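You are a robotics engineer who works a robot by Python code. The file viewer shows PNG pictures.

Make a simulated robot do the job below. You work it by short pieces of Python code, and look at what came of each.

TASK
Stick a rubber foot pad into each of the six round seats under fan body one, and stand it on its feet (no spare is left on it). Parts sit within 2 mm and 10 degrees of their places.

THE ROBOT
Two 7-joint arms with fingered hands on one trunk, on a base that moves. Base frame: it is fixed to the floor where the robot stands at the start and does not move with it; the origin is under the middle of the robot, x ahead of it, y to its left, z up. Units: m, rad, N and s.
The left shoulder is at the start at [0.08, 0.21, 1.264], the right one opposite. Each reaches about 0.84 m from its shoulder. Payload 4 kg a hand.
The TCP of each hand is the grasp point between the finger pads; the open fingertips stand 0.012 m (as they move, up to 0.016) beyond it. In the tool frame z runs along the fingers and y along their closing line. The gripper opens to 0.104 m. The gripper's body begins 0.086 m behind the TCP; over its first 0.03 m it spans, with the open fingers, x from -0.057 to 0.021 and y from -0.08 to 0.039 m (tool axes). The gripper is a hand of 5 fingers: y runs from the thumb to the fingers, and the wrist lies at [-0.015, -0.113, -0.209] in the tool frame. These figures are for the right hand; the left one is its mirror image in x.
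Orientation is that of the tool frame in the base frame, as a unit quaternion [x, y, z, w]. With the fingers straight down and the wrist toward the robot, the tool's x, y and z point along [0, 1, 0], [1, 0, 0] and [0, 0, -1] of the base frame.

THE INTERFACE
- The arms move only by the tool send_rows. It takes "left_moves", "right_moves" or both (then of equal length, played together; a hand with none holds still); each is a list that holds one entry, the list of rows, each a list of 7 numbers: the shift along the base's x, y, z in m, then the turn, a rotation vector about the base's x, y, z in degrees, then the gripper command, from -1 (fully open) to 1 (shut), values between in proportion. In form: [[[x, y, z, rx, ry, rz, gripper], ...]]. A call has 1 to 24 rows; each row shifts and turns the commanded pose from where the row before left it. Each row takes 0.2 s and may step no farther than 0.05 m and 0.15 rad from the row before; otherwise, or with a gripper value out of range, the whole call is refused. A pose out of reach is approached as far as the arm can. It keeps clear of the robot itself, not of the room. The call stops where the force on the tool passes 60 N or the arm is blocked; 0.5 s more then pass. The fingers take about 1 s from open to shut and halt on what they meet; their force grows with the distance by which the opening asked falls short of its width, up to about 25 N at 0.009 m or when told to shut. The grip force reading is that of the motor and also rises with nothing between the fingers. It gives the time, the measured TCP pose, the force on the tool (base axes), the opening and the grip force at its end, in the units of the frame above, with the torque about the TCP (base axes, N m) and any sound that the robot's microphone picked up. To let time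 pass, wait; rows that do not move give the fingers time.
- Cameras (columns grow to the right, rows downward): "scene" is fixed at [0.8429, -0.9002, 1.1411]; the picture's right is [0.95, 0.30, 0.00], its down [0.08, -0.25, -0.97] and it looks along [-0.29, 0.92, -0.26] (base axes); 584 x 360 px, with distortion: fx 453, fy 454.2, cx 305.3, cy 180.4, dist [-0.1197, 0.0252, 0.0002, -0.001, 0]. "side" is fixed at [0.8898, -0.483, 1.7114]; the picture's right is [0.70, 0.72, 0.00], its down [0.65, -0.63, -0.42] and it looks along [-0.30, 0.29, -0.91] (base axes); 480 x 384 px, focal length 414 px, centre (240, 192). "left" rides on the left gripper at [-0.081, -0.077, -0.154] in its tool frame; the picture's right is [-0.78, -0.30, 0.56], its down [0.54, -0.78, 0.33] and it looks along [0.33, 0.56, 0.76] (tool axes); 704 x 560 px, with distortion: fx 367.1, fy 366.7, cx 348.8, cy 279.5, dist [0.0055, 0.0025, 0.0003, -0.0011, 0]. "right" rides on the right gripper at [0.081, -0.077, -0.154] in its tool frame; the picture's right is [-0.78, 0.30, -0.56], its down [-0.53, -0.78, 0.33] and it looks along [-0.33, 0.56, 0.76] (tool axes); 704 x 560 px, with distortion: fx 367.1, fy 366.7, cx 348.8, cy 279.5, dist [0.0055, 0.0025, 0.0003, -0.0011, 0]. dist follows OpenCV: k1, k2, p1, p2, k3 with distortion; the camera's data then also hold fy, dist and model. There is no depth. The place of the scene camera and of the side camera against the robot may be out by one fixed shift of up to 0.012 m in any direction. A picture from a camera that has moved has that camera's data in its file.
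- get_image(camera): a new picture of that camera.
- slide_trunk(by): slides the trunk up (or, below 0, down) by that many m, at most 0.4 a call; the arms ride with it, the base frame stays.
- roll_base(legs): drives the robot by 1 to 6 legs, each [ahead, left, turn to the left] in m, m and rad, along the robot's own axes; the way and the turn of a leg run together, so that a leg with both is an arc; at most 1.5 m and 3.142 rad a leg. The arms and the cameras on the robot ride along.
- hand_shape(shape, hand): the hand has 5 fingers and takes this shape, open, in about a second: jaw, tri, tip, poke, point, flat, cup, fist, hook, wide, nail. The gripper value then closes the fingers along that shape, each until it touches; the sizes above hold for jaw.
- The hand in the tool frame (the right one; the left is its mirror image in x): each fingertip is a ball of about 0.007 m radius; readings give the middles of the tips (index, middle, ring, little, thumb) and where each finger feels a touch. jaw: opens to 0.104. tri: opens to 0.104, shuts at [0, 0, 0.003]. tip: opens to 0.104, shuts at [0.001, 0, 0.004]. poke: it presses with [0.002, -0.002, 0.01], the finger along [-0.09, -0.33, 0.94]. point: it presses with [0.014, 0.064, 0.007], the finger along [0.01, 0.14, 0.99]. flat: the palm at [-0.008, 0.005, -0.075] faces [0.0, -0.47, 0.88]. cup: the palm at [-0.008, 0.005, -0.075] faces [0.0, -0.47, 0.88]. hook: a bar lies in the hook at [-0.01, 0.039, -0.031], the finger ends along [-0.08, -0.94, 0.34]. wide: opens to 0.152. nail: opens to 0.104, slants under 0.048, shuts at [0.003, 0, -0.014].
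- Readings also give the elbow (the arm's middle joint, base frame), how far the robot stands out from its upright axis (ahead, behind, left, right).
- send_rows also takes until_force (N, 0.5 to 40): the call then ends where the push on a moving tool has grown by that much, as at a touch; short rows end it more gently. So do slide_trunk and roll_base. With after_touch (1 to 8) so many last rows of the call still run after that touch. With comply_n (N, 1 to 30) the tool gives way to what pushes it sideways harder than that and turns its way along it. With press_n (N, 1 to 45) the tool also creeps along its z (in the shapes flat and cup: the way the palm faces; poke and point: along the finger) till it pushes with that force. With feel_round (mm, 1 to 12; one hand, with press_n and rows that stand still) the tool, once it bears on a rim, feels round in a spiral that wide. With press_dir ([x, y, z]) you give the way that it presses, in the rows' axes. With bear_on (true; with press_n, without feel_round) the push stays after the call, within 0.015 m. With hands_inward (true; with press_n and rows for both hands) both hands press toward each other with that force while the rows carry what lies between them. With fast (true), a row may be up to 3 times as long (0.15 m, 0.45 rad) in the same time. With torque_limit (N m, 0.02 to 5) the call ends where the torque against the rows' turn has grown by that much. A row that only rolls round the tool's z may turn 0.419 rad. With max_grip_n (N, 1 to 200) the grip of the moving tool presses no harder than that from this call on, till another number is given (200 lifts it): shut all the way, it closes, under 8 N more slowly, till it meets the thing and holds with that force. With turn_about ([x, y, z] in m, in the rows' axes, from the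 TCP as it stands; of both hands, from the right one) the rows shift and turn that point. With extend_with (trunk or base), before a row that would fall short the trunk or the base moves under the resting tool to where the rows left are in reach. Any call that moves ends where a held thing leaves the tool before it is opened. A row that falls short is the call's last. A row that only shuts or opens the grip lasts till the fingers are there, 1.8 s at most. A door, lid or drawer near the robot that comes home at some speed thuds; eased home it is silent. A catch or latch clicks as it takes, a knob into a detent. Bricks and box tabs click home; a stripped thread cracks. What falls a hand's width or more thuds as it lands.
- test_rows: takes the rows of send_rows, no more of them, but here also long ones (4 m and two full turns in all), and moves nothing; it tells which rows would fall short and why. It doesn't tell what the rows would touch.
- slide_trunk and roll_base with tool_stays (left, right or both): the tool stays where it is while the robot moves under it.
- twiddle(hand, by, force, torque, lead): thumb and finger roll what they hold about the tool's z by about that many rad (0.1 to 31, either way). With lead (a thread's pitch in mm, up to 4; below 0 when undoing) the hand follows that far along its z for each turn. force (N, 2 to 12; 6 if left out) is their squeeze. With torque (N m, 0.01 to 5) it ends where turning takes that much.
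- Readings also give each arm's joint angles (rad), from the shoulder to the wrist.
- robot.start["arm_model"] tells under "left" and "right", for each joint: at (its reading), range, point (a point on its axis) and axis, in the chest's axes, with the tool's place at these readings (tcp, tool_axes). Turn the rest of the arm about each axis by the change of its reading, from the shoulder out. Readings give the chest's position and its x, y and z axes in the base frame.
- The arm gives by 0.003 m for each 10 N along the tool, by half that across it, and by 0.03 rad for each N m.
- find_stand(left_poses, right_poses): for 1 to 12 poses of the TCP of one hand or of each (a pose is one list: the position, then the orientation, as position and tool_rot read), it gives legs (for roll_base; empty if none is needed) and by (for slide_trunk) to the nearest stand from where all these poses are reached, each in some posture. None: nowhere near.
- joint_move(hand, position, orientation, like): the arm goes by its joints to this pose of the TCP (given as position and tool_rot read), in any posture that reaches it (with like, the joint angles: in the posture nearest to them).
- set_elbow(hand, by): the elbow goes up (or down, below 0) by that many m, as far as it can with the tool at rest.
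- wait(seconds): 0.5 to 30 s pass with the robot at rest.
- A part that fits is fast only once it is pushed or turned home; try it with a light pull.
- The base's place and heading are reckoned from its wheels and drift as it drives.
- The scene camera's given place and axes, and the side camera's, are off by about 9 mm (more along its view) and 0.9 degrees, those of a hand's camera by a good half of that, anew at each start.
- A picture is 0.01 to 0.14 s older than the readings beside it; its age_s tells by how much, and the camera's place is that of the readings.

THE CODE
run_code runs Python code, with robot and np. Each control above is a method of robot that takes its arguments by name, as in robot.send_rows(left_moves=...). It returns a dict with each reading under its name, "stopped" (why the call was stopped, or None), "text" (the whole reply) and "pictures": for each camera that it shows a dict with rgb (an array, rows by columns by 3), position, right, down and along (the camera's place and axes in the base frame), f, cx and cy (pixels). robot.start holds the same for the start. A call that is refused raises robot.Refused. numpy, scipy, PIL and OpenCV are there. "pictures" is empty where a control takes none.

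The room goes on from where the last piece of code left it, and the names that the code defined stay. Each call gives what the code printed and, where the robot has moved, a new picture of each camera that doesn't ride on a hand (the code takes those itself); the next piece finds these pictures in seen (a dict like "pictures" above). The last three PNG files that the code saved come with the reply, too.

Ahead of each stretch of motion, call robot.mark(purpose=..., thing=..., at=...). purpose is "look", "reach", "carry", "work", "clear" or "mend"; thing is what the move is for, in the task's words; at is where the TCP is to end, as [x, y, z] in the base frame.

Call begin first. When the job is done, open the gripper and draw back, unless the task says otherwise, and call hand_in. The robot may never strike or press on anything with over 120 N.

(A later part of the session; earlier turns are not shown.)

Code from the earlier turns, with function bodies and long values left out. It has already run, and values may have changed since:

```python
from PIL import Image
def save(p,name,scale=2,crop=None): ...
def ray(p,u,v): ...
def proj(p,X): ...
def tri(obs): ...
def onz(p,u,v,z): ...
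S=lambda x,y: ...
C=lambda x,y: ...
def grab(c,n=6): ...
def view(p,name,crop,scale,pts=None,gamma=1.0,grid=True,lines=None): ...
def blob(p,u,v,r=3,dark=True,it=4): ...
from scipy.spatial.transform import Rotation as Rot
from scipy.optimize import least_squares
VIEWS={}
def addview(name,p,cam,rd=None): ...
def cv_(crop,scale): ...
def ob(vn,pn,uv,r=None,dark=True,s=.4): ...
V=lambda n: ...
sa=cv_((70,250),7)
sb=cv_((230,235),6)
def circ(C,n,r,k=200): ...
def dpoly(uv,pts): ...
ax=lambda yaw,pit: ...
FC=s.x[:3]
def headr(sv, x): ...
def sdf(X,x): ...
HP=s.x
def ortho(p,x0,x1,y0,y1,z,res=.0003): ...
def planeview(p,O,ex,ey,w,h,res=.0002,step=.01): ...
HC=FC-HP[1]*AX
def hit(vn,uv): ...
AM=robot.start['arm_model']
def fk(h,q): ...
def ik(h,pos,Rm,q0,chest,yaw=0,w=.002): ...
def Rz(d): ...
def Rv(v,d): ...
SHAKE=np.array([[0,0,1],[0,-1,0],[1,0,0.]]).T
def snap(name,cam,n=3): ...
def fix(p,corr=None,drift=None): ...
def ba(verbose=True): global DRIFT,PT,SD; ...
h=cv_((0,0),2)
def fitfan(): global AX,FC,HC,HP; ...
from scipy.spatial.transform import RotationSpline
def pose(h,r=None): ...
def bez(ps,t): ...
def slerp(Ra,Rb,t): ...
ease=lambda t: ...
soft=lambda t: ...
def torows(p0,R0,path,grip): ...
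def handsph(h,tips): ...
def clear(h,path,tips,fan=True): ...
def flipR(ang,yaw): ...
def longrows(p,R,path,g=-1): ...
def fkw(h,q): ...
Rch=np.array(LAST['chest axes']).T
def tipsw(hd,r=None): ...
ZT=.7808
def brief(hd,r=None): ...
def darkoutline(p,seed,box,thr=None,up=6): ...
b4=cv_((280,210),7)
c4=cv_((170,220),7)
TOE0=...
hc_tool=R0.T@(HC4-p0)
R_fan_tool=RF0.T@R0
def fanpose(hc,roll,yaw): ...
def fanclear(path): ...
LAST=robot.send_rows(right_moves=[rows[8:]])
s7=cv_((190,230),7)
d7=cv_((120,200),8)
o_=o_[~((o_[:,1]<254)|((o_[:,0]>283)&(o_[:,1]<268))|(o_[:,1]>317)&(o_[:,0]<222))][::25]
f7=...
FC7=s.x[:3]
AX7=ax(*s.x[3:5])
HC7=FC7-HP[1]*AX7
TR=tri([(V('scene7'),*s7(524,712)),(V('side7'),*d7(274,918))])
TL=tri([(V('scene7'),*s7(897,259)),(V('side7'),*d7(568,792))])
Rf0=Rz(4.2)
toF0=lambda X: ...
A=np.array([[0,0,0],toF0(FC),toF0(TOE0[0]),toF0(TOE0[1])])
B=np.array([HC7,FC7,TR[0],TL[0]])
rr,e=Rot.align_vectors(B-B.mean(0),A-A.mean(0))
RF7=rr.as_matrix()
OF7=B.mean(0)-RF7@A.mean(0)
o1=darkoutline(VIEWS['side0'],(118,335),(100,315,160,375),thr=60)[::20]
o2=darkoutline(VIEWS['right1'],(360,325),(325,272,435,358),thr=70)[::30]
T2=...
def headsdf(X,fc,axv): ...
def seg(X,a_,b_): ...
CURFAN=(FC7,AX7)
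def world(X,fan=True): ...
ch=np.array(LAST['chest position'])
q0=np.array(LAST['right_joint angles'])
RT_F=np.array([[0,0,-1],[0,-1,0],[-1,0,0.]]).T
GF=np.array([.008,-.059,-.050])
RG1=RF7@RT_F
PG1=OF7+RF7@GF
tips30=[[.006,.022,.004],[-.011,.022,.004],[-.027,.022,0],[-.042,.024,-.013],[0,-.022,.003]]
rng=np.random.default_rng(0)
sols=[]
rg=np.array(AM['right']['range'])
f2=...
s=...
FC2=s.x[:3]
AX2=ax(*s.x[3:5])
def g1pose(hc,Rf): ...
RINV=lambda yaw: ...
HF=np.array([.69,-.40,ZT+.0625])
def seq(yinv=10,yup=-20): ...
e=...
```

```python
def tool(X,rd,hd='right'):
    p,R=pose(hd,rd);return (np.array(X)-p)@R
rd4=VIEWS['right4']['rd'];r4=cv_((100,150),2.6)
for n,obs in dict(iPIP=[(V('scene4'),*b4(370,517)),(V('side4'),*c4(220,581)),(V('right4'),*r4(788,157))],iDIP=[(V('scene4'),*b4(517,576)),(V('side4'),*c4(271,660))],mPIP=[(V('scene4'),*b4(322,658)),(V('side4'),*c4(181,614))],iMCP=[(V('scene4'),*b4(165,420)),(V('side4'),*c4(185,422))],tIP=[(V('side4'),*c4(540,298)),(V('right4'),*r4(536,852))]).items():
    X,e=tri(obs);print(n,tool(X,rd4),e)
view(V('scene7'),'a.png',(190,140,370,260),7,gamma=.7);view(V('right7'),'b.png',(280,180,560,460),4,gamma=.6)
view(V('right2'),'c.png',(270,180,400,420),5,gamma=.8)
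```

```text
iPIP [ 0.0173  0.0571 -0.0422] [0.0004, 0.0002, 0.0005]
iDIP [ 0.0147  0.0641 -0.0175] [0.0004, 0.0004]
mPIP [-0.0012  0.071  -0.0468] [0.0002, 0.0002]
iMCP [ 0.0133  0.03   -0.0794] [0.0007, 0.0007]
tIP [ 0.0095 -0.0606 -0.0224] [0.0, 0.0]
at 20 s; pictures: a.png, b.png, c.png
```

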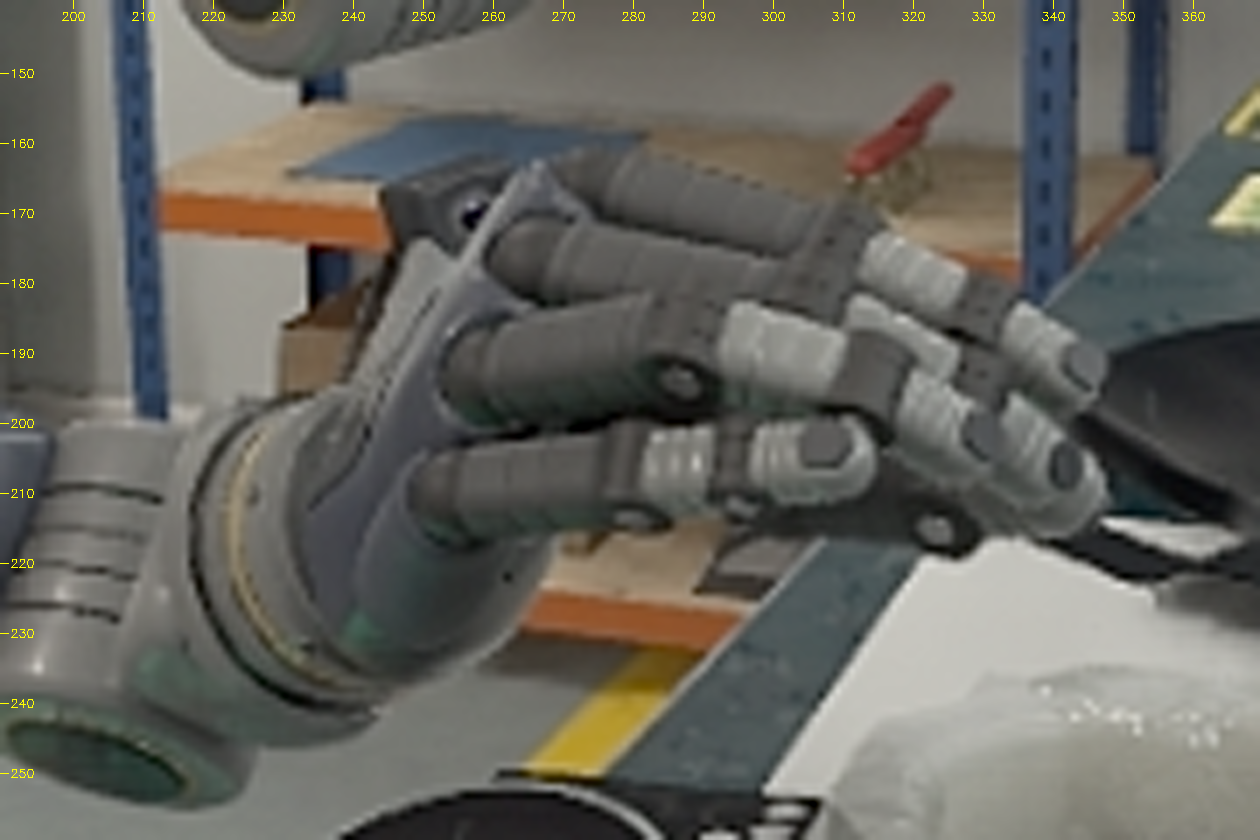

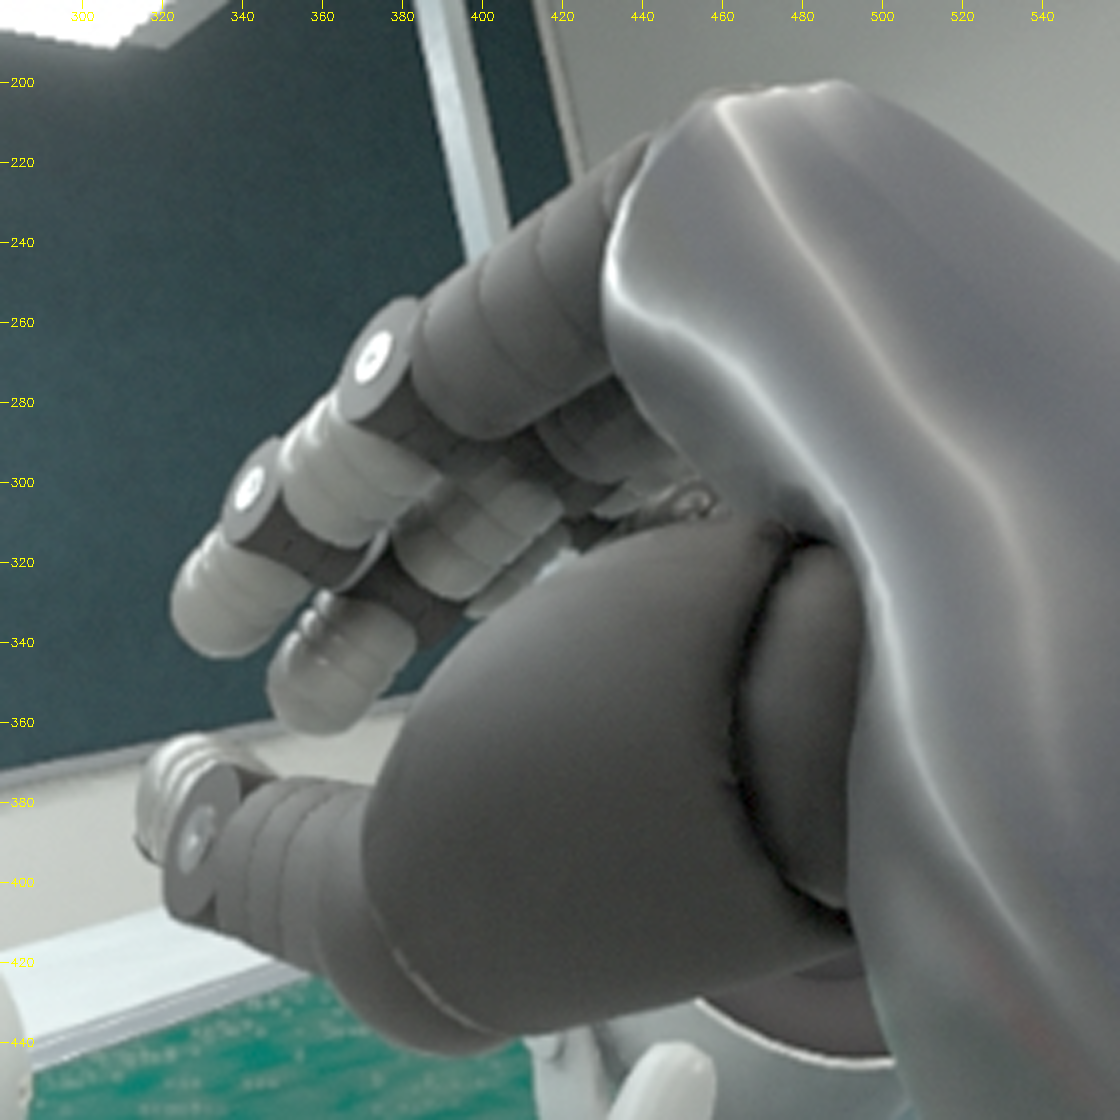

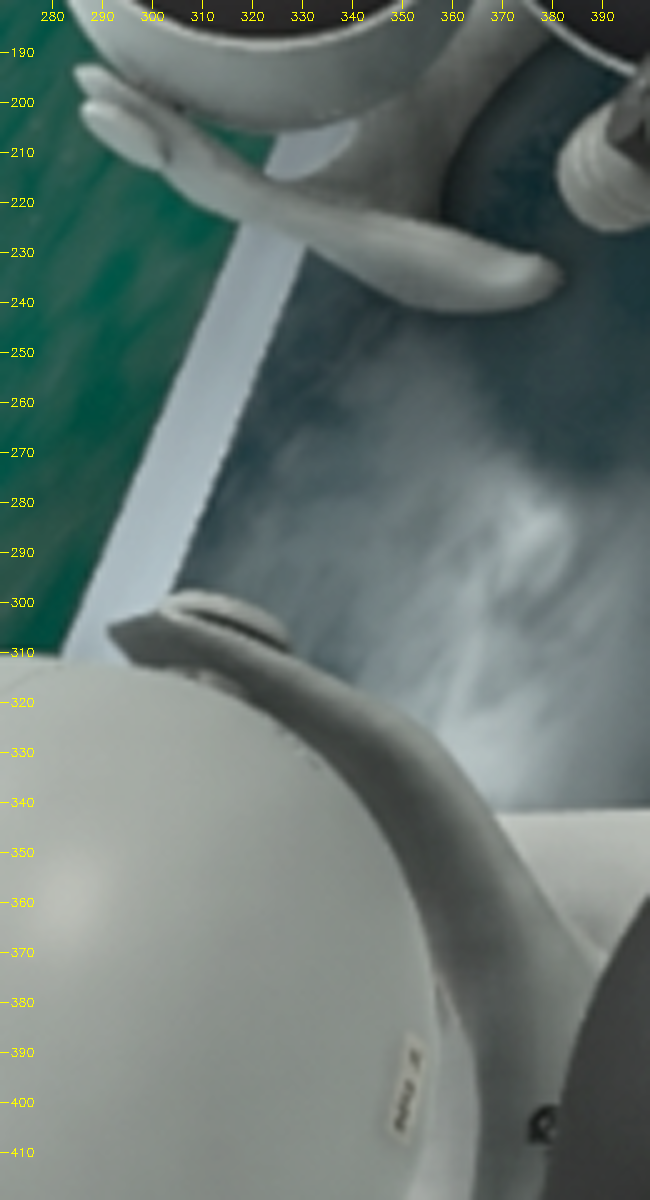

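```python
def handsph(hd,tips):
    S_=[];m=1 if hd=='right' else -1
    kn=[(.009,.024,-.083),(-.01,.028,-.088),(-.029,.026,-.086),(-.046,.017,-.088)]
    for k,t in zip(kn,tips):
        k=np.array(k)*[m,1,1];t=np.array(t,float);L=np.linalg.norm(t-k);d_=(t-k)/L;out=np.array([0,d_[2],-d_[1]])
        mid=k+.48*(t-k)+out*.011
        for u in np.linspace(0,1,4)[:-1]:S_.append((*(k+(mid-k)*u),.0105))
        for u in np.linspace(0,1,4):S_.append((*(mid+(t-mid)*u),.0095-.0025*u))
    t=np.array(tips[4],float);k=np.array([.002*m,-.025,-.095]);ip=t+[0,-.008*np.clip((.06+t[1])/.05,0,1),-.022]
    for u in np.linspace(0,1,6):S_.append((*(k+(ip-k)*u),[.014,.016,.015,.011,.0095,.009][int(round(u*5))]))
    S_+= [(*(ip+t)/2,.008),(*t,.0075)]
    for x in (.006,-.017,-.041):
        for y,z in((.010,-.090),(-.012,-.102),(-.035,-.115)):S_.append((m*x,y,z,.016))
    for u in np.linspace(0,1,5):S_.append((-.015*m,-.055-.058*u,-.13-.079*u,.036+.01*u))
    S_.append((.081*m,-.077,-.154,.022));S_.append((.05*m,-.077,-.157,.01))
    return np.array(S_)
def tipsj(op): y=op/2+.007;return [[.006,y,.004],[-.011,y,.004],[-.027,y+.001,0],[-.042,y+.002,-.013],[0,-y-.001,.003]]
def mkG(tilt,pitch): return Rv([0,0,1],tilt)@Rv([0,1,0],pitch)@RT_F
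for tilt in (0,8,14,20):
    RT=mkG(tilt,-4);RG1=RF7@RT;PG1=OF7+RF7@np.array([.010,-.058,-.052])-.004*RG1[:,2]
    print(tilt,RG1[:,2],clear('right',[(PG1-d_*RG1[:,2],RG1) for d_ in np.linspace(0,.12,13)],tipsj(.026)))
RT=mkG(12,-4);RG1=RF7@RT;PG1=OF7+RF7@np.array([.010,-.058,-.052])-.004*RG1[:,2];PRE=PG1-.095*RG1[:,2];print(PRE)
for seed in ([-.46,.51,1.02,1.71,2.52,1.98,-1.88],[-.2,.4,.6,1.6,2.7,1.9,-1.6]):
  for dz in (0,.05):
    q1,e,pts=ik('right',PRE,RG1,np.array(seed),ch+[0,0,dz],-.01)
    jp=[fkw('right',q0+(q1-q0)*t)[:2] for t in np.linspace(0,1,21)];jp=[(p+[0,0,dz],R) for p,R in jp]
    print(dz,q1.round(2),round(e,4),pts[3].round(3),clear('right',jp,tipsj(.104)));print('   ',np.array([p for p,R in jp])[::4].round(3).tolist())
```

```text
0 [ 0.2268  0.4336 -0.8721] {'bench': (0.0148, 0, 13), 'nest': (0.1694, 0, 35), 'sheet': (0.1944, 0, 35), 'fan2': (0.0041, 3, 2), 'fan2feet': (0.0227, 0, 5), 'head': (-0.0013, 0, 33)}
8 [ 0.1696  0.3215 -0.9316] {'bench': (0.0172, 0, 13), 'nest': (0.168, 0, 35), 'sheet': (0.1928, 0, 35), 'fan2': (0.0099, 3, 3), 'fan2feet': (0.0242, 0, 6), 'head': (-0.0028, 0, 33)}
14 [ 0.1253  0.2328 -0.9644] {'bench': (0.0192, 0, 13), 'nest': (0.1667, 0, 33), 'sheet': (0.1918, 0, 35), 'fan2': (0.0147, 2, 3), 'fan2feet': (0.0249, 0, 6), 'head': (-0.0049, 1, 33)}
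20 [ 0.0803  0.1412 -0.9867] {'bench': (0.0212, 0, 13), 'nest': (0.1635, 0, 33), 'sheet': (0.191, 0, 35), 'fan2': (0.019, 1, 3), 'fan2feet': (0.0258, 0, 6), 'head': (-0.0061, 1, 33)}
[ 0.6535 -0.5321  0.9069]
0 [-0.62  0.5   0.95  1.75  2.32  1.98 -1.73] 0.0 [ 0.429 -0.356  0.995] {'bench': (0.0582, 0, 49), 'nest': (0.0985, 0, 33), 'sheet': (0.0591, 0, 49), 'fan2': (0.0025, 15, 35), 'fan2feet': (0.0873, 20, 6), 'head': (0.0078, 3, 48)}
    [[0.731, -0.402, 0.965], [0.73, -0.553, 1.009], [0.698, -0.653, 1.023], [0.665, -0.684, 0.992], [0.652, -0.639, 0.938], [0.653, -0.532, 0.906]]
0.05 [-0.65  0.39  0.97  1.66  2.45  1.87 -1.61] 0.0 [ 0.402 -0.37   1.033] {'bench': (0.0968, 20, 13), 'nest': (0.1337, 0, 48), 'sheet': (0.1067, 0, 49), 'fan2': (0.005, 14, 35), 'fan2feet': (0.0874, 20, 6), 'head': (0.0467, 4, 49)}
    [[0.731, -0.402, 1.015], [0.729, -0.551, 1.037], [0.699, -0.65, 1.035], [0.667, -0.681, 0.996], [0.653, -0.636, 0.94], [0.653, -0.532, 0.906]]
0 [-0.62  0.5   0.95  1.75  2.32  1.98 -1.73] 0.0 [ 0.429 -0.356  0.995] {'bench': (0.0582, 0, 49), 'nest': (0.0985, 0, 33), 'sheet': (0.0591, 0, 49), 'fan2': (0.0024, 15, 35), 'fan2feet': (0.0873, 20, 6), 'head': (0.0078, 3, 48)}
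    [[0.731, -0.402, 0.965], [0.73, -0.553, 1.009], [0.698, -0.653, 1.023], [0.665, -0.684, 0.992], [0.652, -0.639, 0.938], [0.653, -0.532, 0.906]]
0.05 [-0.33  0.29  0.53  1.66  2.62  1.96 -1.48] 0.0 [ 0.392 -0.415  1.022] {'bench': (0.0968, 20, 13), 'nest': (0.1337, 0, 48), 'sheet': (0.1067, 0, 49), 'fan2': (-0.0039, 13, 35), 'fan2feet': (0.0874, 20, 6), 'head': (0.0481, 20, 35)}
    [[0.731, -0.402, 1.015], [0.722, -0.543, 1.024], [0.688, -0.637, 1.007], [0.656, -0.664, 0.964], [0.645, -0.623, 0.919], [0.653, -0.532, 0.906]]
at 20 s; pictures: none, as the robot has not moved
```

```python
p0,R0=pose('right')
def rotpath(Rs,ts_,t):
    return RotationSpline(ts_,Rot.from_matrix(Rs))(t).as_matrix()
def rbez(Rs,t):
    Rs=list(Rs)
    while len(Rs)>1:Rs=[slerp(a_,b_,t) for a_,b_ in zip(Rs[:-1],Rs[1:])]
    return Rs[0]
def dls(hd,q,path,chest,W=np.array([3,1,1,1,.7,.7,.5])):
    rg=np.array(AM[hd]['range']);q=np.array(q,float);out=[];pp,Rp,_=fkw(hd,q)
    for p,R in path:
        for t in np.linspace(0,1,9)[1:]:
            pt=pp+(p-pp)*t;Rt=slerp(Rp,R,t)
            for it in range(3):
                pc,Rc,pts,axs=fk(hd,q);pc=Rch@pc+chest;Rc=Rch@Rc;pts=pts@Rch.T+chest;axs=axs@Rch.T
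                J=np.r_[np.cross(axs,pc-pts).T,.2*axs.T];e=np.r_[pt-pc,.2*Rot.from_matrix(Rt@Rc.T).as_rotvec()]
                near=np.clip(np.minimum(q-rg[:,0],rg[:,1]-q)/.3,.02,1);Wi=np.diag(near/W)
                q=np.clip(q+Wi@J.T@np.linalg.solve(J@Wi@J.T+1e-5*np.eye(6),e),rg[:,0]+.02,rg[:,1]-.02)
        out.append((q.copy(),np.linalg.norm(e),pts[3]));pp,Rp=p,R
    return out
RVIA=Rz(-20)@Rv([0,1,0],35)@SHAKE
N=22
appr=[(bez([p0,p0+[-.01,-.04,.05],PRE+[.0,-.01,.11],PRE],soft(t)),rbez([R0,RVIA,RG1],min(1,soft(t)*1.03))) for t in np.arange(1,N+1)/N]
print(clear('right',appr,tipsj(.06)))
GF=RF7.T@(PG1-OF7)
def g1pose(hc,Rf): return np.array(hc)+Rf@GF,Rf@RT
HF=np.array([.69,-.40,ZT+.0625]);YINV=-18
RV2=Rz(-22)@Rv([0,1,0],40)@SHAKE@RT.T
inv=[g1pose(OF7+(HF-OF7)*t+[0,0,.015*np.sin(np.pi*t)],rbez([RF7,RV2,RINV(YINV)],t)) for t in np.arange(1,9)/8]
HU=np.array([.675,-.39,ZT+.086])
up=[g1pose(HF+(HU-HF)*t+[0,0,.06*np.sin(np.pi*t)],Rz(YINV+(-10-YINV)*t)@Rv([1,0,0],-180*t)@RINV(0)) for t in np.arange(1,7)/6]
allp=appr[2::3]+[appr[-1],(PG1,RG1)]+inv+up
for q,e,el in dls('right',q0,allp,ch):print(q.round(2),round(e,4),el.round(2))
print(robot.test_rows(right_moves=[longrows(p0,R0,allp)])['text'])
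```

```text
{'bench': (0.0689, 0, 49), 'nest': (0.1054, 0, 47), 'sheet': (0.0682, 0, 49), 'fan2': (0.0176, 21, 6), 'fan2feet': (0.0944, 21, 6), 'head': (0.0222, 0, 45)}
[ 0.39 -0.2  -0.82  1.48  1.    1.19 -0.36] 0.0 [ 0.25 -0.43  0.97]
[ 0.42 -0.18 -0.93  1.67  1.39  1.3  -0.61] 0.0 [ 0.26 -0.43  0.97]
[ 0.44 -0.07 -0.99  1.88  1.8   1.54 -0.85] 0.0 [ 0.29 -0.45  0.97]
[ 0.46  0.11 -0.93  2.02  2.2   1.86 -1.03] 0.0 [ 0.34 -0.47  0.96]
[ 0.27  0.22 -0.5   2.03  2.49  1.99 -1.2 ] 0.0212 [ 0.37 -0.47  0.97]
[-0.44  0.34  0.53  1.92  2.44  1.99 -1.53] 0.0221 [ 0.4  -0.41  0.97]
[-0.62  0.53  0.95  1.76  2.29  1.99 -1.76] 0.0003 [ 0.43 -0.35  1.  ]
[-0.62  0.5   0.94  1.75  2.32  1.98 -1.73] 0.0 [ 0.43 -0.36  0.99]
[-0.66  0.35  0.89  1.53  2.52  1.8  -1.44] 0.0 [ 0.39 -0.38  0.98]
[-0.74  0.21  0.77  1.66  2.52  1.76 -1.21] 0.0 [ 0.36 -0.4   0.97]
[-0.81  0.1   0.64  1.74  2.46  1.72 -0.97] 0.0 [ 0.33 -0.43  0.96]
[-0.85  0.01  0.51  1.77  2.33  1.7  -0.73] 0.0 [ 0.31 -0.45  0.96]
[-0.89 -0.04  0.39  1.73  2.18  1.7  -0.49] 0.0 [ 0.3  -0.46  0.96]
[-0.92 -0.06  0.3   1.64  2.02  1.73 -0.25] 0.0 [ 0.3  -0.47  0.97]
[-0.94 -0.05  0.24  1.51  1.87  1.78 -0.02] 0.0 [ 0.3  -0.47  0.97]
[-0.95 -0.    0.21  1.32  1.74  1.84  0.21] 0.0 [ 0.31 -0.46  0.96]
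[-0.95  0.08  0.2   1.1   1.64  1.91  0.44] 0.0 [ 0.33 -0.44  0.96]
[-0.95  0.07  0.19  1.04  1.24  1.96  0.02] 0.0 [ 0.33 -0.44  0.96]
[-0.93  0.    0.2   1.04  0.86  1.84 -0.37] 0.0 [ 0.31 -0.46  0.96]
[-0.92 -0.11  0.25  1.09  0.53  1.61 -0.67] 0.0 [ 0.29 -0.48  0.97]
[-0.92 -0.24  0.32  1.16  0.24  1.32 -0.87] 0.0 [ 0.27 -0.51  0.98]
[-0.93 -0.36  0.39  1.25 -0.01  0.99 -1.03] 0.0 [ 0.25 -0.54  0.99]
[-0.96 -0.45  0.43  1.36 -0.24  0.61 -1.15] 0.0 [ 0.24 -0.56  1.  ]
every row is in reach
right fingertips at the last pose, as now bent (base frame): [[0.675, -0.324, 0.809], [0.677, -0.326, 0.826], [0.672, -0.301, 0.842], [0.659, -0.287, 0.859], [0.675, -0.346, 0.815]]
at 20 s; pictures: scene, side
```

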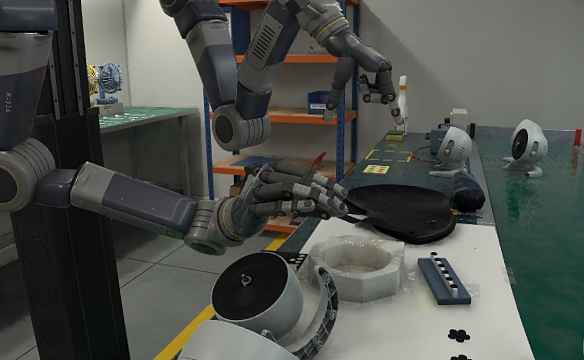

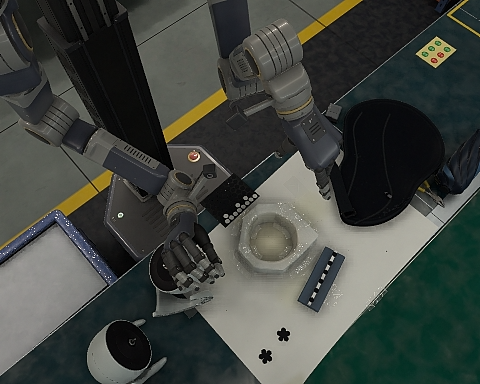

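```python
robot.mark(purpose="mend",thing="fan body one",at=PG1.tolist())
LAST=robot.hand_shape(shape='jaw',hand='right');print(LAST['text'].splitlines()[-1])
gj=lambda op:1-2*op/.104
p0,R0=pose('right');N=23
appr=[(bez([p0,p0+[-.01,-.04,.05],PRE+[.0,-.01,.10],PRE],soft(t)),rbez([R0,RVIA,RG1],min(1,soft(t)*1.02))) for t in np.arange(1,N+1)/N]
rows=torows(p0,R0,appr,[gj(np.interp(i,[0,12],[.10,.026])) for i in range(N)])
t_=robot.test_rows(right_moves=[rows]);print(t_['text'])
if 'every row' in t_['text']:
    LAST=robot.send_rows(right_moves=[rows]);brief('right');print(LAST['right_elbow'],LAST['chest position'])
    p,R=pose('right');print('err',p-PRE,np.degrees(Rot.from_matrix(R@RG1.T).as_rotvec()))
    snap('right8','right',3);snap('scene8','scene',3);snap('side8','side',3)
    view(VIEWS['right8'],'a.png',(150,80,600,520),2.8,gamma=.8);view(V('side8'),'b.png',(110,210,250,350),8)
```

```text
chest axes: [[0.9999, -0.0101, -0.0017], [0.0101, 0.9999, 0.0002], [0.0017, -0.0002, 1.0]]
every row is in reach
right fingertips at the last pose, as now bent (base frame): [[0.636, -0.579, 0.887], [0.62, -0.574, 0.885], [0.607, -0.565, 0.89], [0.591, -0.562, 0.907], [0.679, -0.48, 0.922]]
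t 25.8 stop None {'position': [0.6536, -0.5311, 0.9059], 'tool_rot': [0.962, -0.225, 0.036, -0.148], 'wrist_force': [0.2, 0.8, 0.2], 'ft_torque': [0.0, 0.03, -0.02], 'opening': 0.0257, 'grip_force': 0.0, 'fingertips': [[0.0063, 0.0205, 0.0049], [-0.0106, 0.0201, 0.0044], [-0.0268, 0.02, 0.0001], [-0.0417, 0.022, -0.0122], [0.0003, -0.0211, 0.003]], 'joint angles': [-0.62, 0.489, 0.934, 1.756, 2.334, 1.988, -1.735], "joints allow a turn about the tool's z of": [5.411, -0.873]} {}
[0.4319, -0.3606, 0.9914] [0.2533, -0.2356, 1.2637]
err [ 0.0001  0.001  -0.001 ] [0.3217 0.178  0.275 ]
at 26 s; pictures: scene, side, a.png, b.png
```

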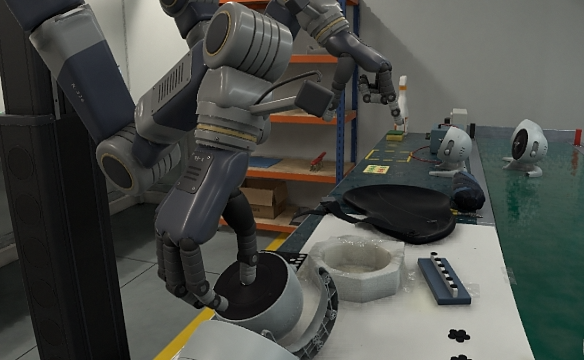

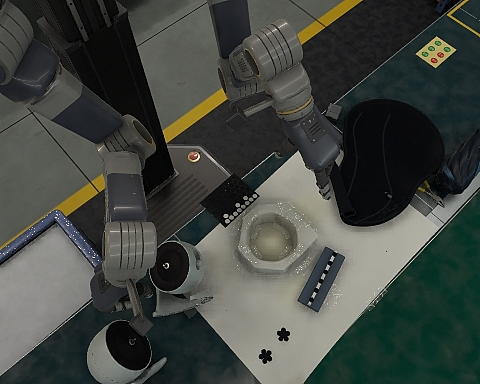

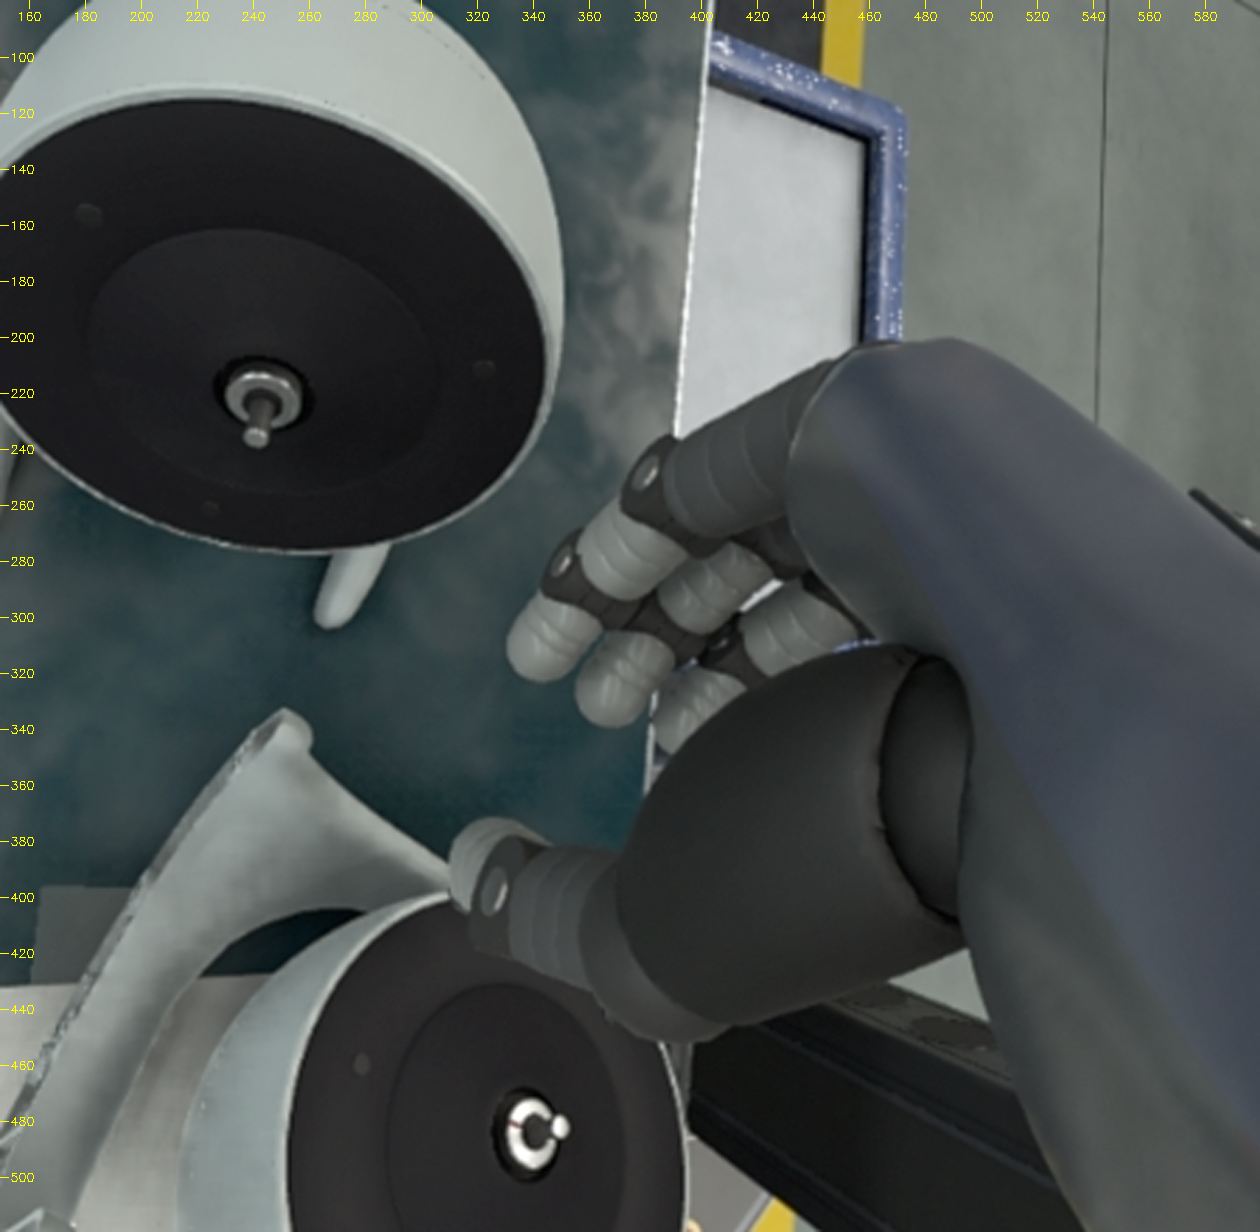

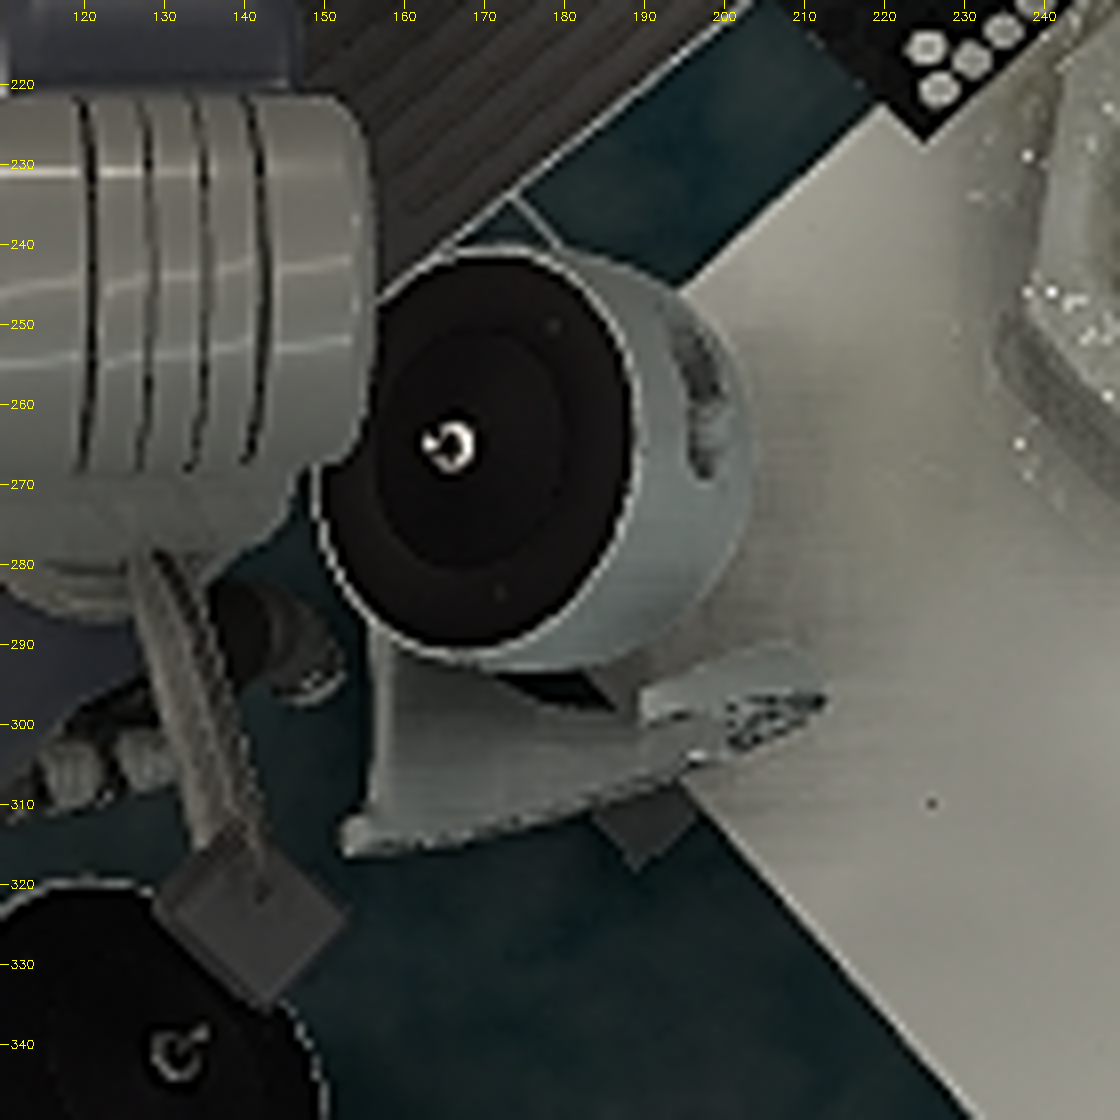

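```python
r8=cv_((150,80),2.8);d8=cv_((110,210),8)
f8={'scene7':f7['scene7'],'side8':[d8(*q) for q in [(490,254),(560,275),(610,335),(632,420),(622,510),(580,590),(510,640),(440,647),(370,612),(330,545),(322,490),(420,272)]],
'right8':[r8(*q) for q in [(440,902),(390,925),(340,980),(305,1060),(288,1150),(290,1220),(684,1150),(683,1220),(672,1080)]]}
s=least_squares(lambda x:np.concatenate([dpoly(proj(V(v),circ(x[:3],ax(x[3],x[4]),x[5])),f8[v]) for v in f8]),[*FC7,-2.02,1.04,.0503],x_scale=.01,loss='soft_l1');print(s.x,np.degrees(s.x[3:5]),np.abs(s.fun).max())
FC7=s.x[:3];AX7=ax(*s.x[3:5]);HC7=FC7-HP[1]*AX7;CURFAN=(FC7,AX7)
SH=tri([(V('scene7'),*s7(372,318)),(V('side8'),*d8(430,443)),(V('right8'),*r8(561,1127))]);print('HC7',HC7,'shaft',SH,(SH[0]-FC7)/np.linalg.norm(SH[0]-FC7),AX7)
TR=tri([(V('scene7'),*s7(524,712)),(V('side8'),*d8(355,836)),(V('right8'),*r8(292,728))]);TL=tri([(V('scene7'),*s7(897,259)),(V('side8'),*d8(650,708))]);print(TR,TL)
yF=TL[0]-TR[0];yF-=AX7*(yF@AX7);yF/=np.linalg.norm(yF);upH=np.cross(AX7,yF)
pit=np.radians(22.3);xF=np.cos(pit)*AX7-np.sin(pit)*upH;zF=np.cross(xF,yF);RF7=np.c_[xF,yF,zF];OF7=HC7;print(RF7)
F7=lambda X:(np.array(X)-OF7)@RF7
print('toes',F7(TR[0]),F7(TL[0]),'orig',toF0(TOE0[0]),toF0(TOE0[1]))
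# views expressed in the fan frame
def inF(vn,O,Rf):
    q=dict(V(vn));q['position']=(q['position']-O)@Rf
    for k in('right','down','along'):q[k]=q[k]@Rf
    return q
VF={n:inF(n,HC,Rf0) for n in ['scene0','side0','right0','right1','right2','left1']};VF.update({n:inF(n,OF7,RF7) for n in ['right8','side8','scene7']})
def curve3(va,pa,vb,pb):
    out=[]
    dense=np.concatenate([np.linspace(x,y,40) for x,y in zip(pb[:-1],pb[1:])])
    for u in pa:
        o,r=ray(VF[va],*u);best=None
        for w_ in dense:
            o2,r2=ray(VF[vb],*w_);n_=np.cross(r,r2);dd=abs((o2-o)@n_)/np.linalg.norm(n_)
            if best is None or dd<best[0]:best=(dd,w_)
        X,e=tri([(VF[va],*u),(VF[vb],*best[1])]);out.append(np.r_[X,e[0]])
    return np.array(out)
front_scene=[sb(*q) for q in [(812,312),(828,380),(838,450),(848,510),(875,565),(930,625),(990,675),(1030,702)]]
print('front edge (scene0 x right8)');print(curve3('scene0',front_scene[2:],'right8',np.array([r8(*q) for q in [(312,757),(345,792),(400,835),(448,872)]])))
print('front edge (scene0 x side8)');print(curve3('scene0',front_scene[2:],'side8',np.array([d8(*q) for q in [(368,815),(374,760),(374,690),(369,630)]])))
rear_scene=[sb(*q) for q in [(722,315),(700,385),(680,450),(665,520),(655,565)]]
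print('rear edge');print(curve3('right8',[r8(*q) for q in [(360,912),(320,909),(280,918),(235,945),(195,985)]],'side8',np.array([d8(*q) for q in [(495,675),(540,693),(580,705),(616,711),(650,715)]])))
```

```text
[ 0.6349 -0.4458  0.8617 -2.0101  1.0477  0.0505] [-115.1705   60.0305] 1.8574895883135616
HC7 [ 0.6419 -0.4311  0.8335] shaft (array([ 0.6315, -0.4544,  0.8779]), [0.0008, 0.001, 0.0015]) [-0.1824 -0.4577  0.8702] [-0.2125 -0.4521  0.8663]
(array([ 0.6884, -0.5303,  0.8584]), [0.0001, 0.0005, 0.0005]) (array([ 0.7256, -0.4599,  0.9037]), [0.0004, 0.0004])
[[ 0.1409  0.4051 -0.9034]
 [-0.5917  0.766   0.2512]
 [ 0.7938  0.4991  0.3476]]
toes [ 0.0851 -0.0446 -0.0583] [ 0.0846  0.047  -0.0585] orig [ 0.0594 -0.0456 -0.0829] [ 0.0596  0.0445 -0.0825]
front edge (scene0 x right8)
[[ 0.0081 -0.064  -0.0142  0.0011]
 [ 0.0105 -0.0669 -0.024   0.    ]
 [ 0.0161 -0.068  -0.0345  0.0001]
 [ 0.0272 -0.067  -0.0473  0.0001]
 [ 0.0392 -0.0666 -0.0573  0.    ]
 [ 0.0457 -0.0655 -0.0595  0.0033]]
front edge (scene0 x side8)
[[ 0.0102 -0.0661 -0.0176  0.0056]
 [ 0.0107 -0.07   -0.0221  0.0001]
 [ 0.0163 -0.0711 -0.0325  0.0001]
 [ 0.0272 -0.0703 -0.0449  0.    ]
 [ 0.0392 -0.0692 -0.0555  0.0001]
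 [ 0.0471 -0.0683 -0.0612  0.0001]]
rear edge
[[ 0.0185 -0.0385 -0.0399  0.0069]
 [ 0.0051 -0.0449 -0.046   0.0019]
 [-0.     -0.0423 -0.0535  0.0001]
 [ 0.0017 -0.0317 -0.0611  0.    ]
 [ 0.0141 -0.0154 -0.0642  0.    ]]
at 26 s; pictures: none, as the robot has not moved
```

```python
tm=(TR[0]+TL[0])/2-HC7;yF=(TL[0]-TR[0])/np.linalg.norm(TL[0]-TR[0]);t0=(toF0(TOE0[0])+toF0(TOE0[1]))/2
rr,e=Rot.align_vectors([yF,tm/np.linalg.norm(tm),AX7-yF*0],[[0,1,0],t0/np.linalg.norm(t0),ax(0,.04)],weights=[1,1,1e-4]);RF7=rr.as_matrix();print(RF7,'head tilt',np.degrees(np.arctan2(AX7@RF7[:,2],AX7@RF7[:,0])),'lateral',AX7@RF7[:,1])
print('toes',F7(TR[0]),F7(TL[0]))
VF.update({n:inF(n,OF7,RF7) for n in ['right8','side8','scene7']})
fr8=np.array([r8(*q) for q in [(312,757),(345,792),(400,835),(448,872)]]);fs8=np.array([d8(*q) for q in [(368,815),(374,760),(374,690),(369,630)]])
print('front edge (scene0 x right8)');print(curve3('scene0',front_scene[2:],'right8',fr8))
print('front edge (scene0 x side8)');print(curve3('scene0',front_scene[2:],'side8',fs8))
rr8=np.array([r8(*q) for q in [(360,912),(320,909),(280,918),(235,945),(195,985)]])
print('rear edge');print(curve3('right8',rr8,'side8',np.array([d8(*q) for q in [(495,675),(540,693),(580,705),(616,711),(650,715)]])))
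print('rear edge scene0 x right8');print(curve3('scene0',rear_scene[2:],'right8',rr8))
for n in VF:print(n,VF[n]['position'])
# views of the arm, warped on the plane x=0.005 of the fan frame
ims=[planeview(VF[n],[.005,-.03,-.04],[0,1,0],[0,0,1],.05,.06,res=.0002) for n in ['right8','side8','right2']]
Image.fromarray(np.hstack(ims)).save('a.png')
ims=[planeview(VF[n],[.0,-.055,-.04],[1,0,0],[0,0,1],.07,.06,res=.0002) for n in ['right8','scene0']]
Image.fromarray(np.hstack(ims)).save('b.png')
```

```text
[[-0.1689  0.402  -0.8999]
 [-0.4648  0.7727  0.4324]
 [ 0.8692  0.4913  0.0563]] head tilt 2.5506757667193938 lateral -0.00909918680046867
toes [ 0.06   -0.0456 -0.0834] [ 0.0603  0.046  -0.0839]
front edge (scene0 x right8)
[[ 0.0075 -0.0608 -0.0172  0.002 ]
 [ 0.0102 -0.0616 -0.0272  0.0001]
 [ 0.0159 -0.0604 -0.0395  0.0001]
 [ 0.0271 -0.0563 -0.0545  0.0001]
 [ 0.0394 -0.052  -0.0675  0.    ]
 [ 0.0476 -0.0492 -0.0743  0.0004]]
front edge (scene0 x side8)
[[ 0.0086 -0.0616 -0.0211  0.0058]
 [ 0.0104 -0.0638 -0.026   0.0002]
 [ 0.016  -0.062  -0.0385  0.    ]
 [ 0.0271 -0.0574 -0.0538  0.    ]
 [ 0.0394 -0.0522 -0.0674  0.    ]
 [ 0.0477 -0.0488 -0.0752  0.    ]]
rear edge
[[ 0.0036 -0.0387 -0.0436  0.0069]
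 [-0.0112 -0.045  -0.0448  0.0019]
 [-0.0185 -0.0424 -0.0501  0.0001]
 [-0.0193 -0.0318 -0.0579  0.    ]
 [-0.0086 -0.0157 -0.0651  0.    ]]
rear edge scene0 x right8
[[-0.0235 -0.0542 -0.0257  0.0029]
 [-0.0262 -0.0514 -0.0403  0.    ]
 [-0.0297 -0.0371 -0.0576  0.0024]]
scene0 [ 0.033 -0.519  0.261]
side0 [ 0.1111 -0.1108  0.8323]
right0 [-0.4929  0.2329  0.3075]
right1 [-0.2616 -0.0186  0.3066]
right2 [-0.2264  0.0608  0.1558]
left1 [-0.1075  0.1404  0.3201]
right8 [ 0.2456  0.0697 -0.1171]
side8 [ 0.7379  0.4793 -0.2011]
scene7 [ 0.4413 -0.1397 -0.3685]
at 26 s; pictures: a.png, b.png
```

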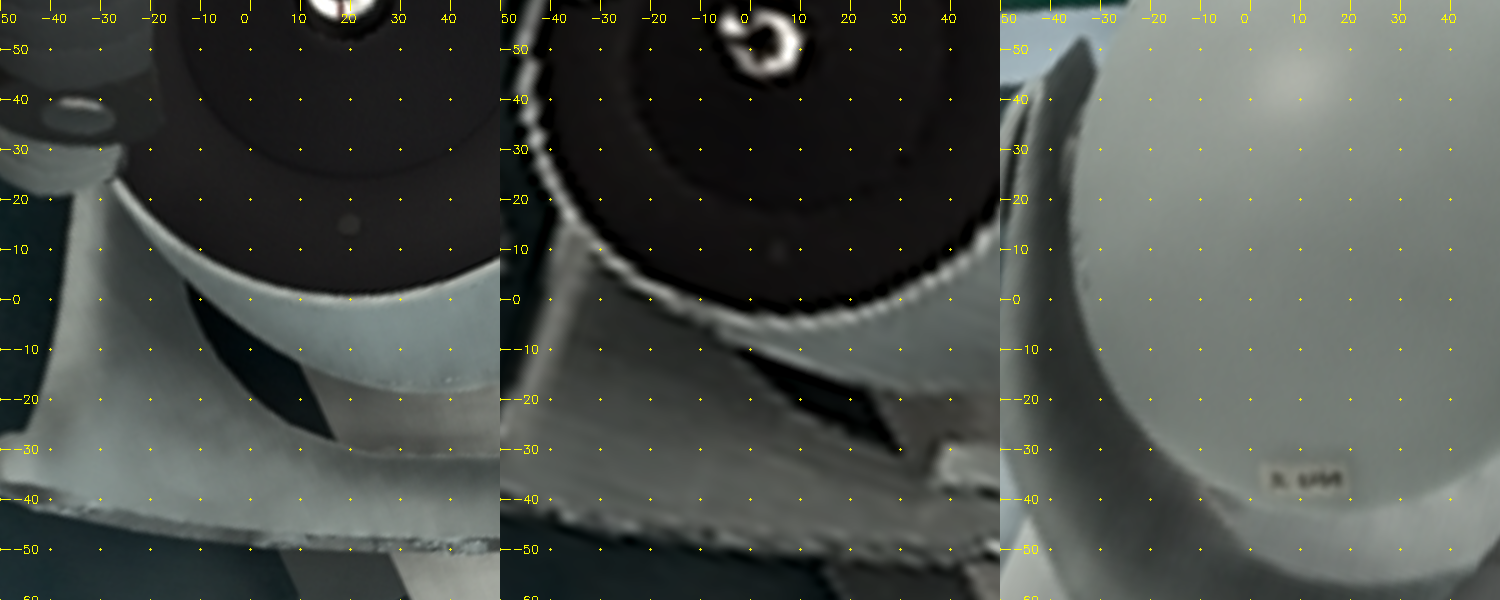

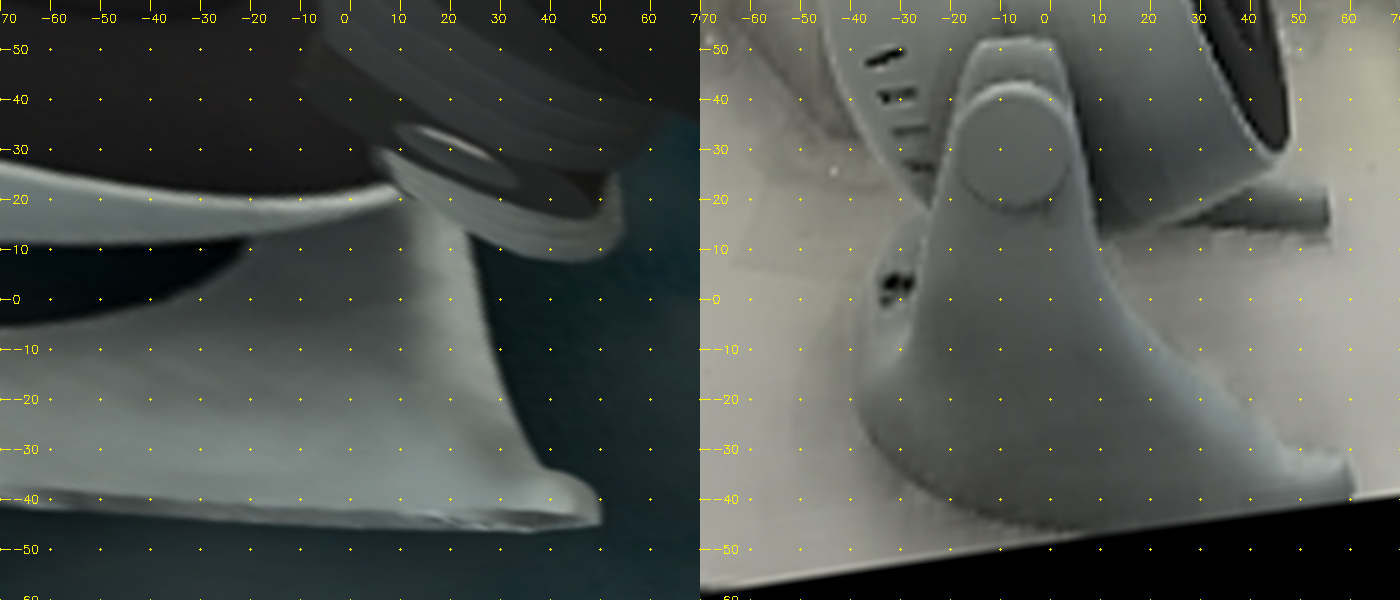

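```python
view(V('scene8'),'a.png',(140,170,300,330),7,gamma=.6,pts=tipsw('right'))
rd8=VIEWS['right8']['rd']
def onplane_tool(vn,uv,x,hd='right'):
    o,r=ray(V(vn),*uv);p,R=pose(hd,VIEWS[vn]['rd']);o=(o-p)@R;r=r@R;return o+r*(x-o[0])/r[0]
print('tIP',onplane_tool('right8',r8(494,888),.0085),'check at wide',onplane_tool('right4',r4(536,852),.0095))
print('iDIP',onplane_tool('right8',r8(563,562),.0147),'iPIP',onplane_tool('right8',r8(648,472),.0173))
print('tips',rd8['right_fingertips'],proj(V('right8'),tipsw('right')),r8(540,645),r8(612,690))
```

```text
tIP [ 0.0085 -0.0322 -0.0175] check at wide [ 0.0095 -0.0606 -0.0223]
iDIP [ 0.0147  0.0267 -0.0127] iPIP [ 0.0173  0.0334 -0.0375]
tips [[0.0063, 0.0205, 0.0049], [-0.0106, 0.0201, 0.0044], [-0.0268, 0.02, 0.0001], [-0.0417, 0.022, -0.0122], [0.0003, -0.0211, 0.003]] [[341.0189 308.4792]
 [365.271  324.4997]
 [391.9034 337.2797]
 [427.2976 342.6304]
 [325.6996 385.5948]] (342.53571428571433, 310.03571428571433) (368.25, 326.1071428571429)
at 26 s; pictures: a.png
```

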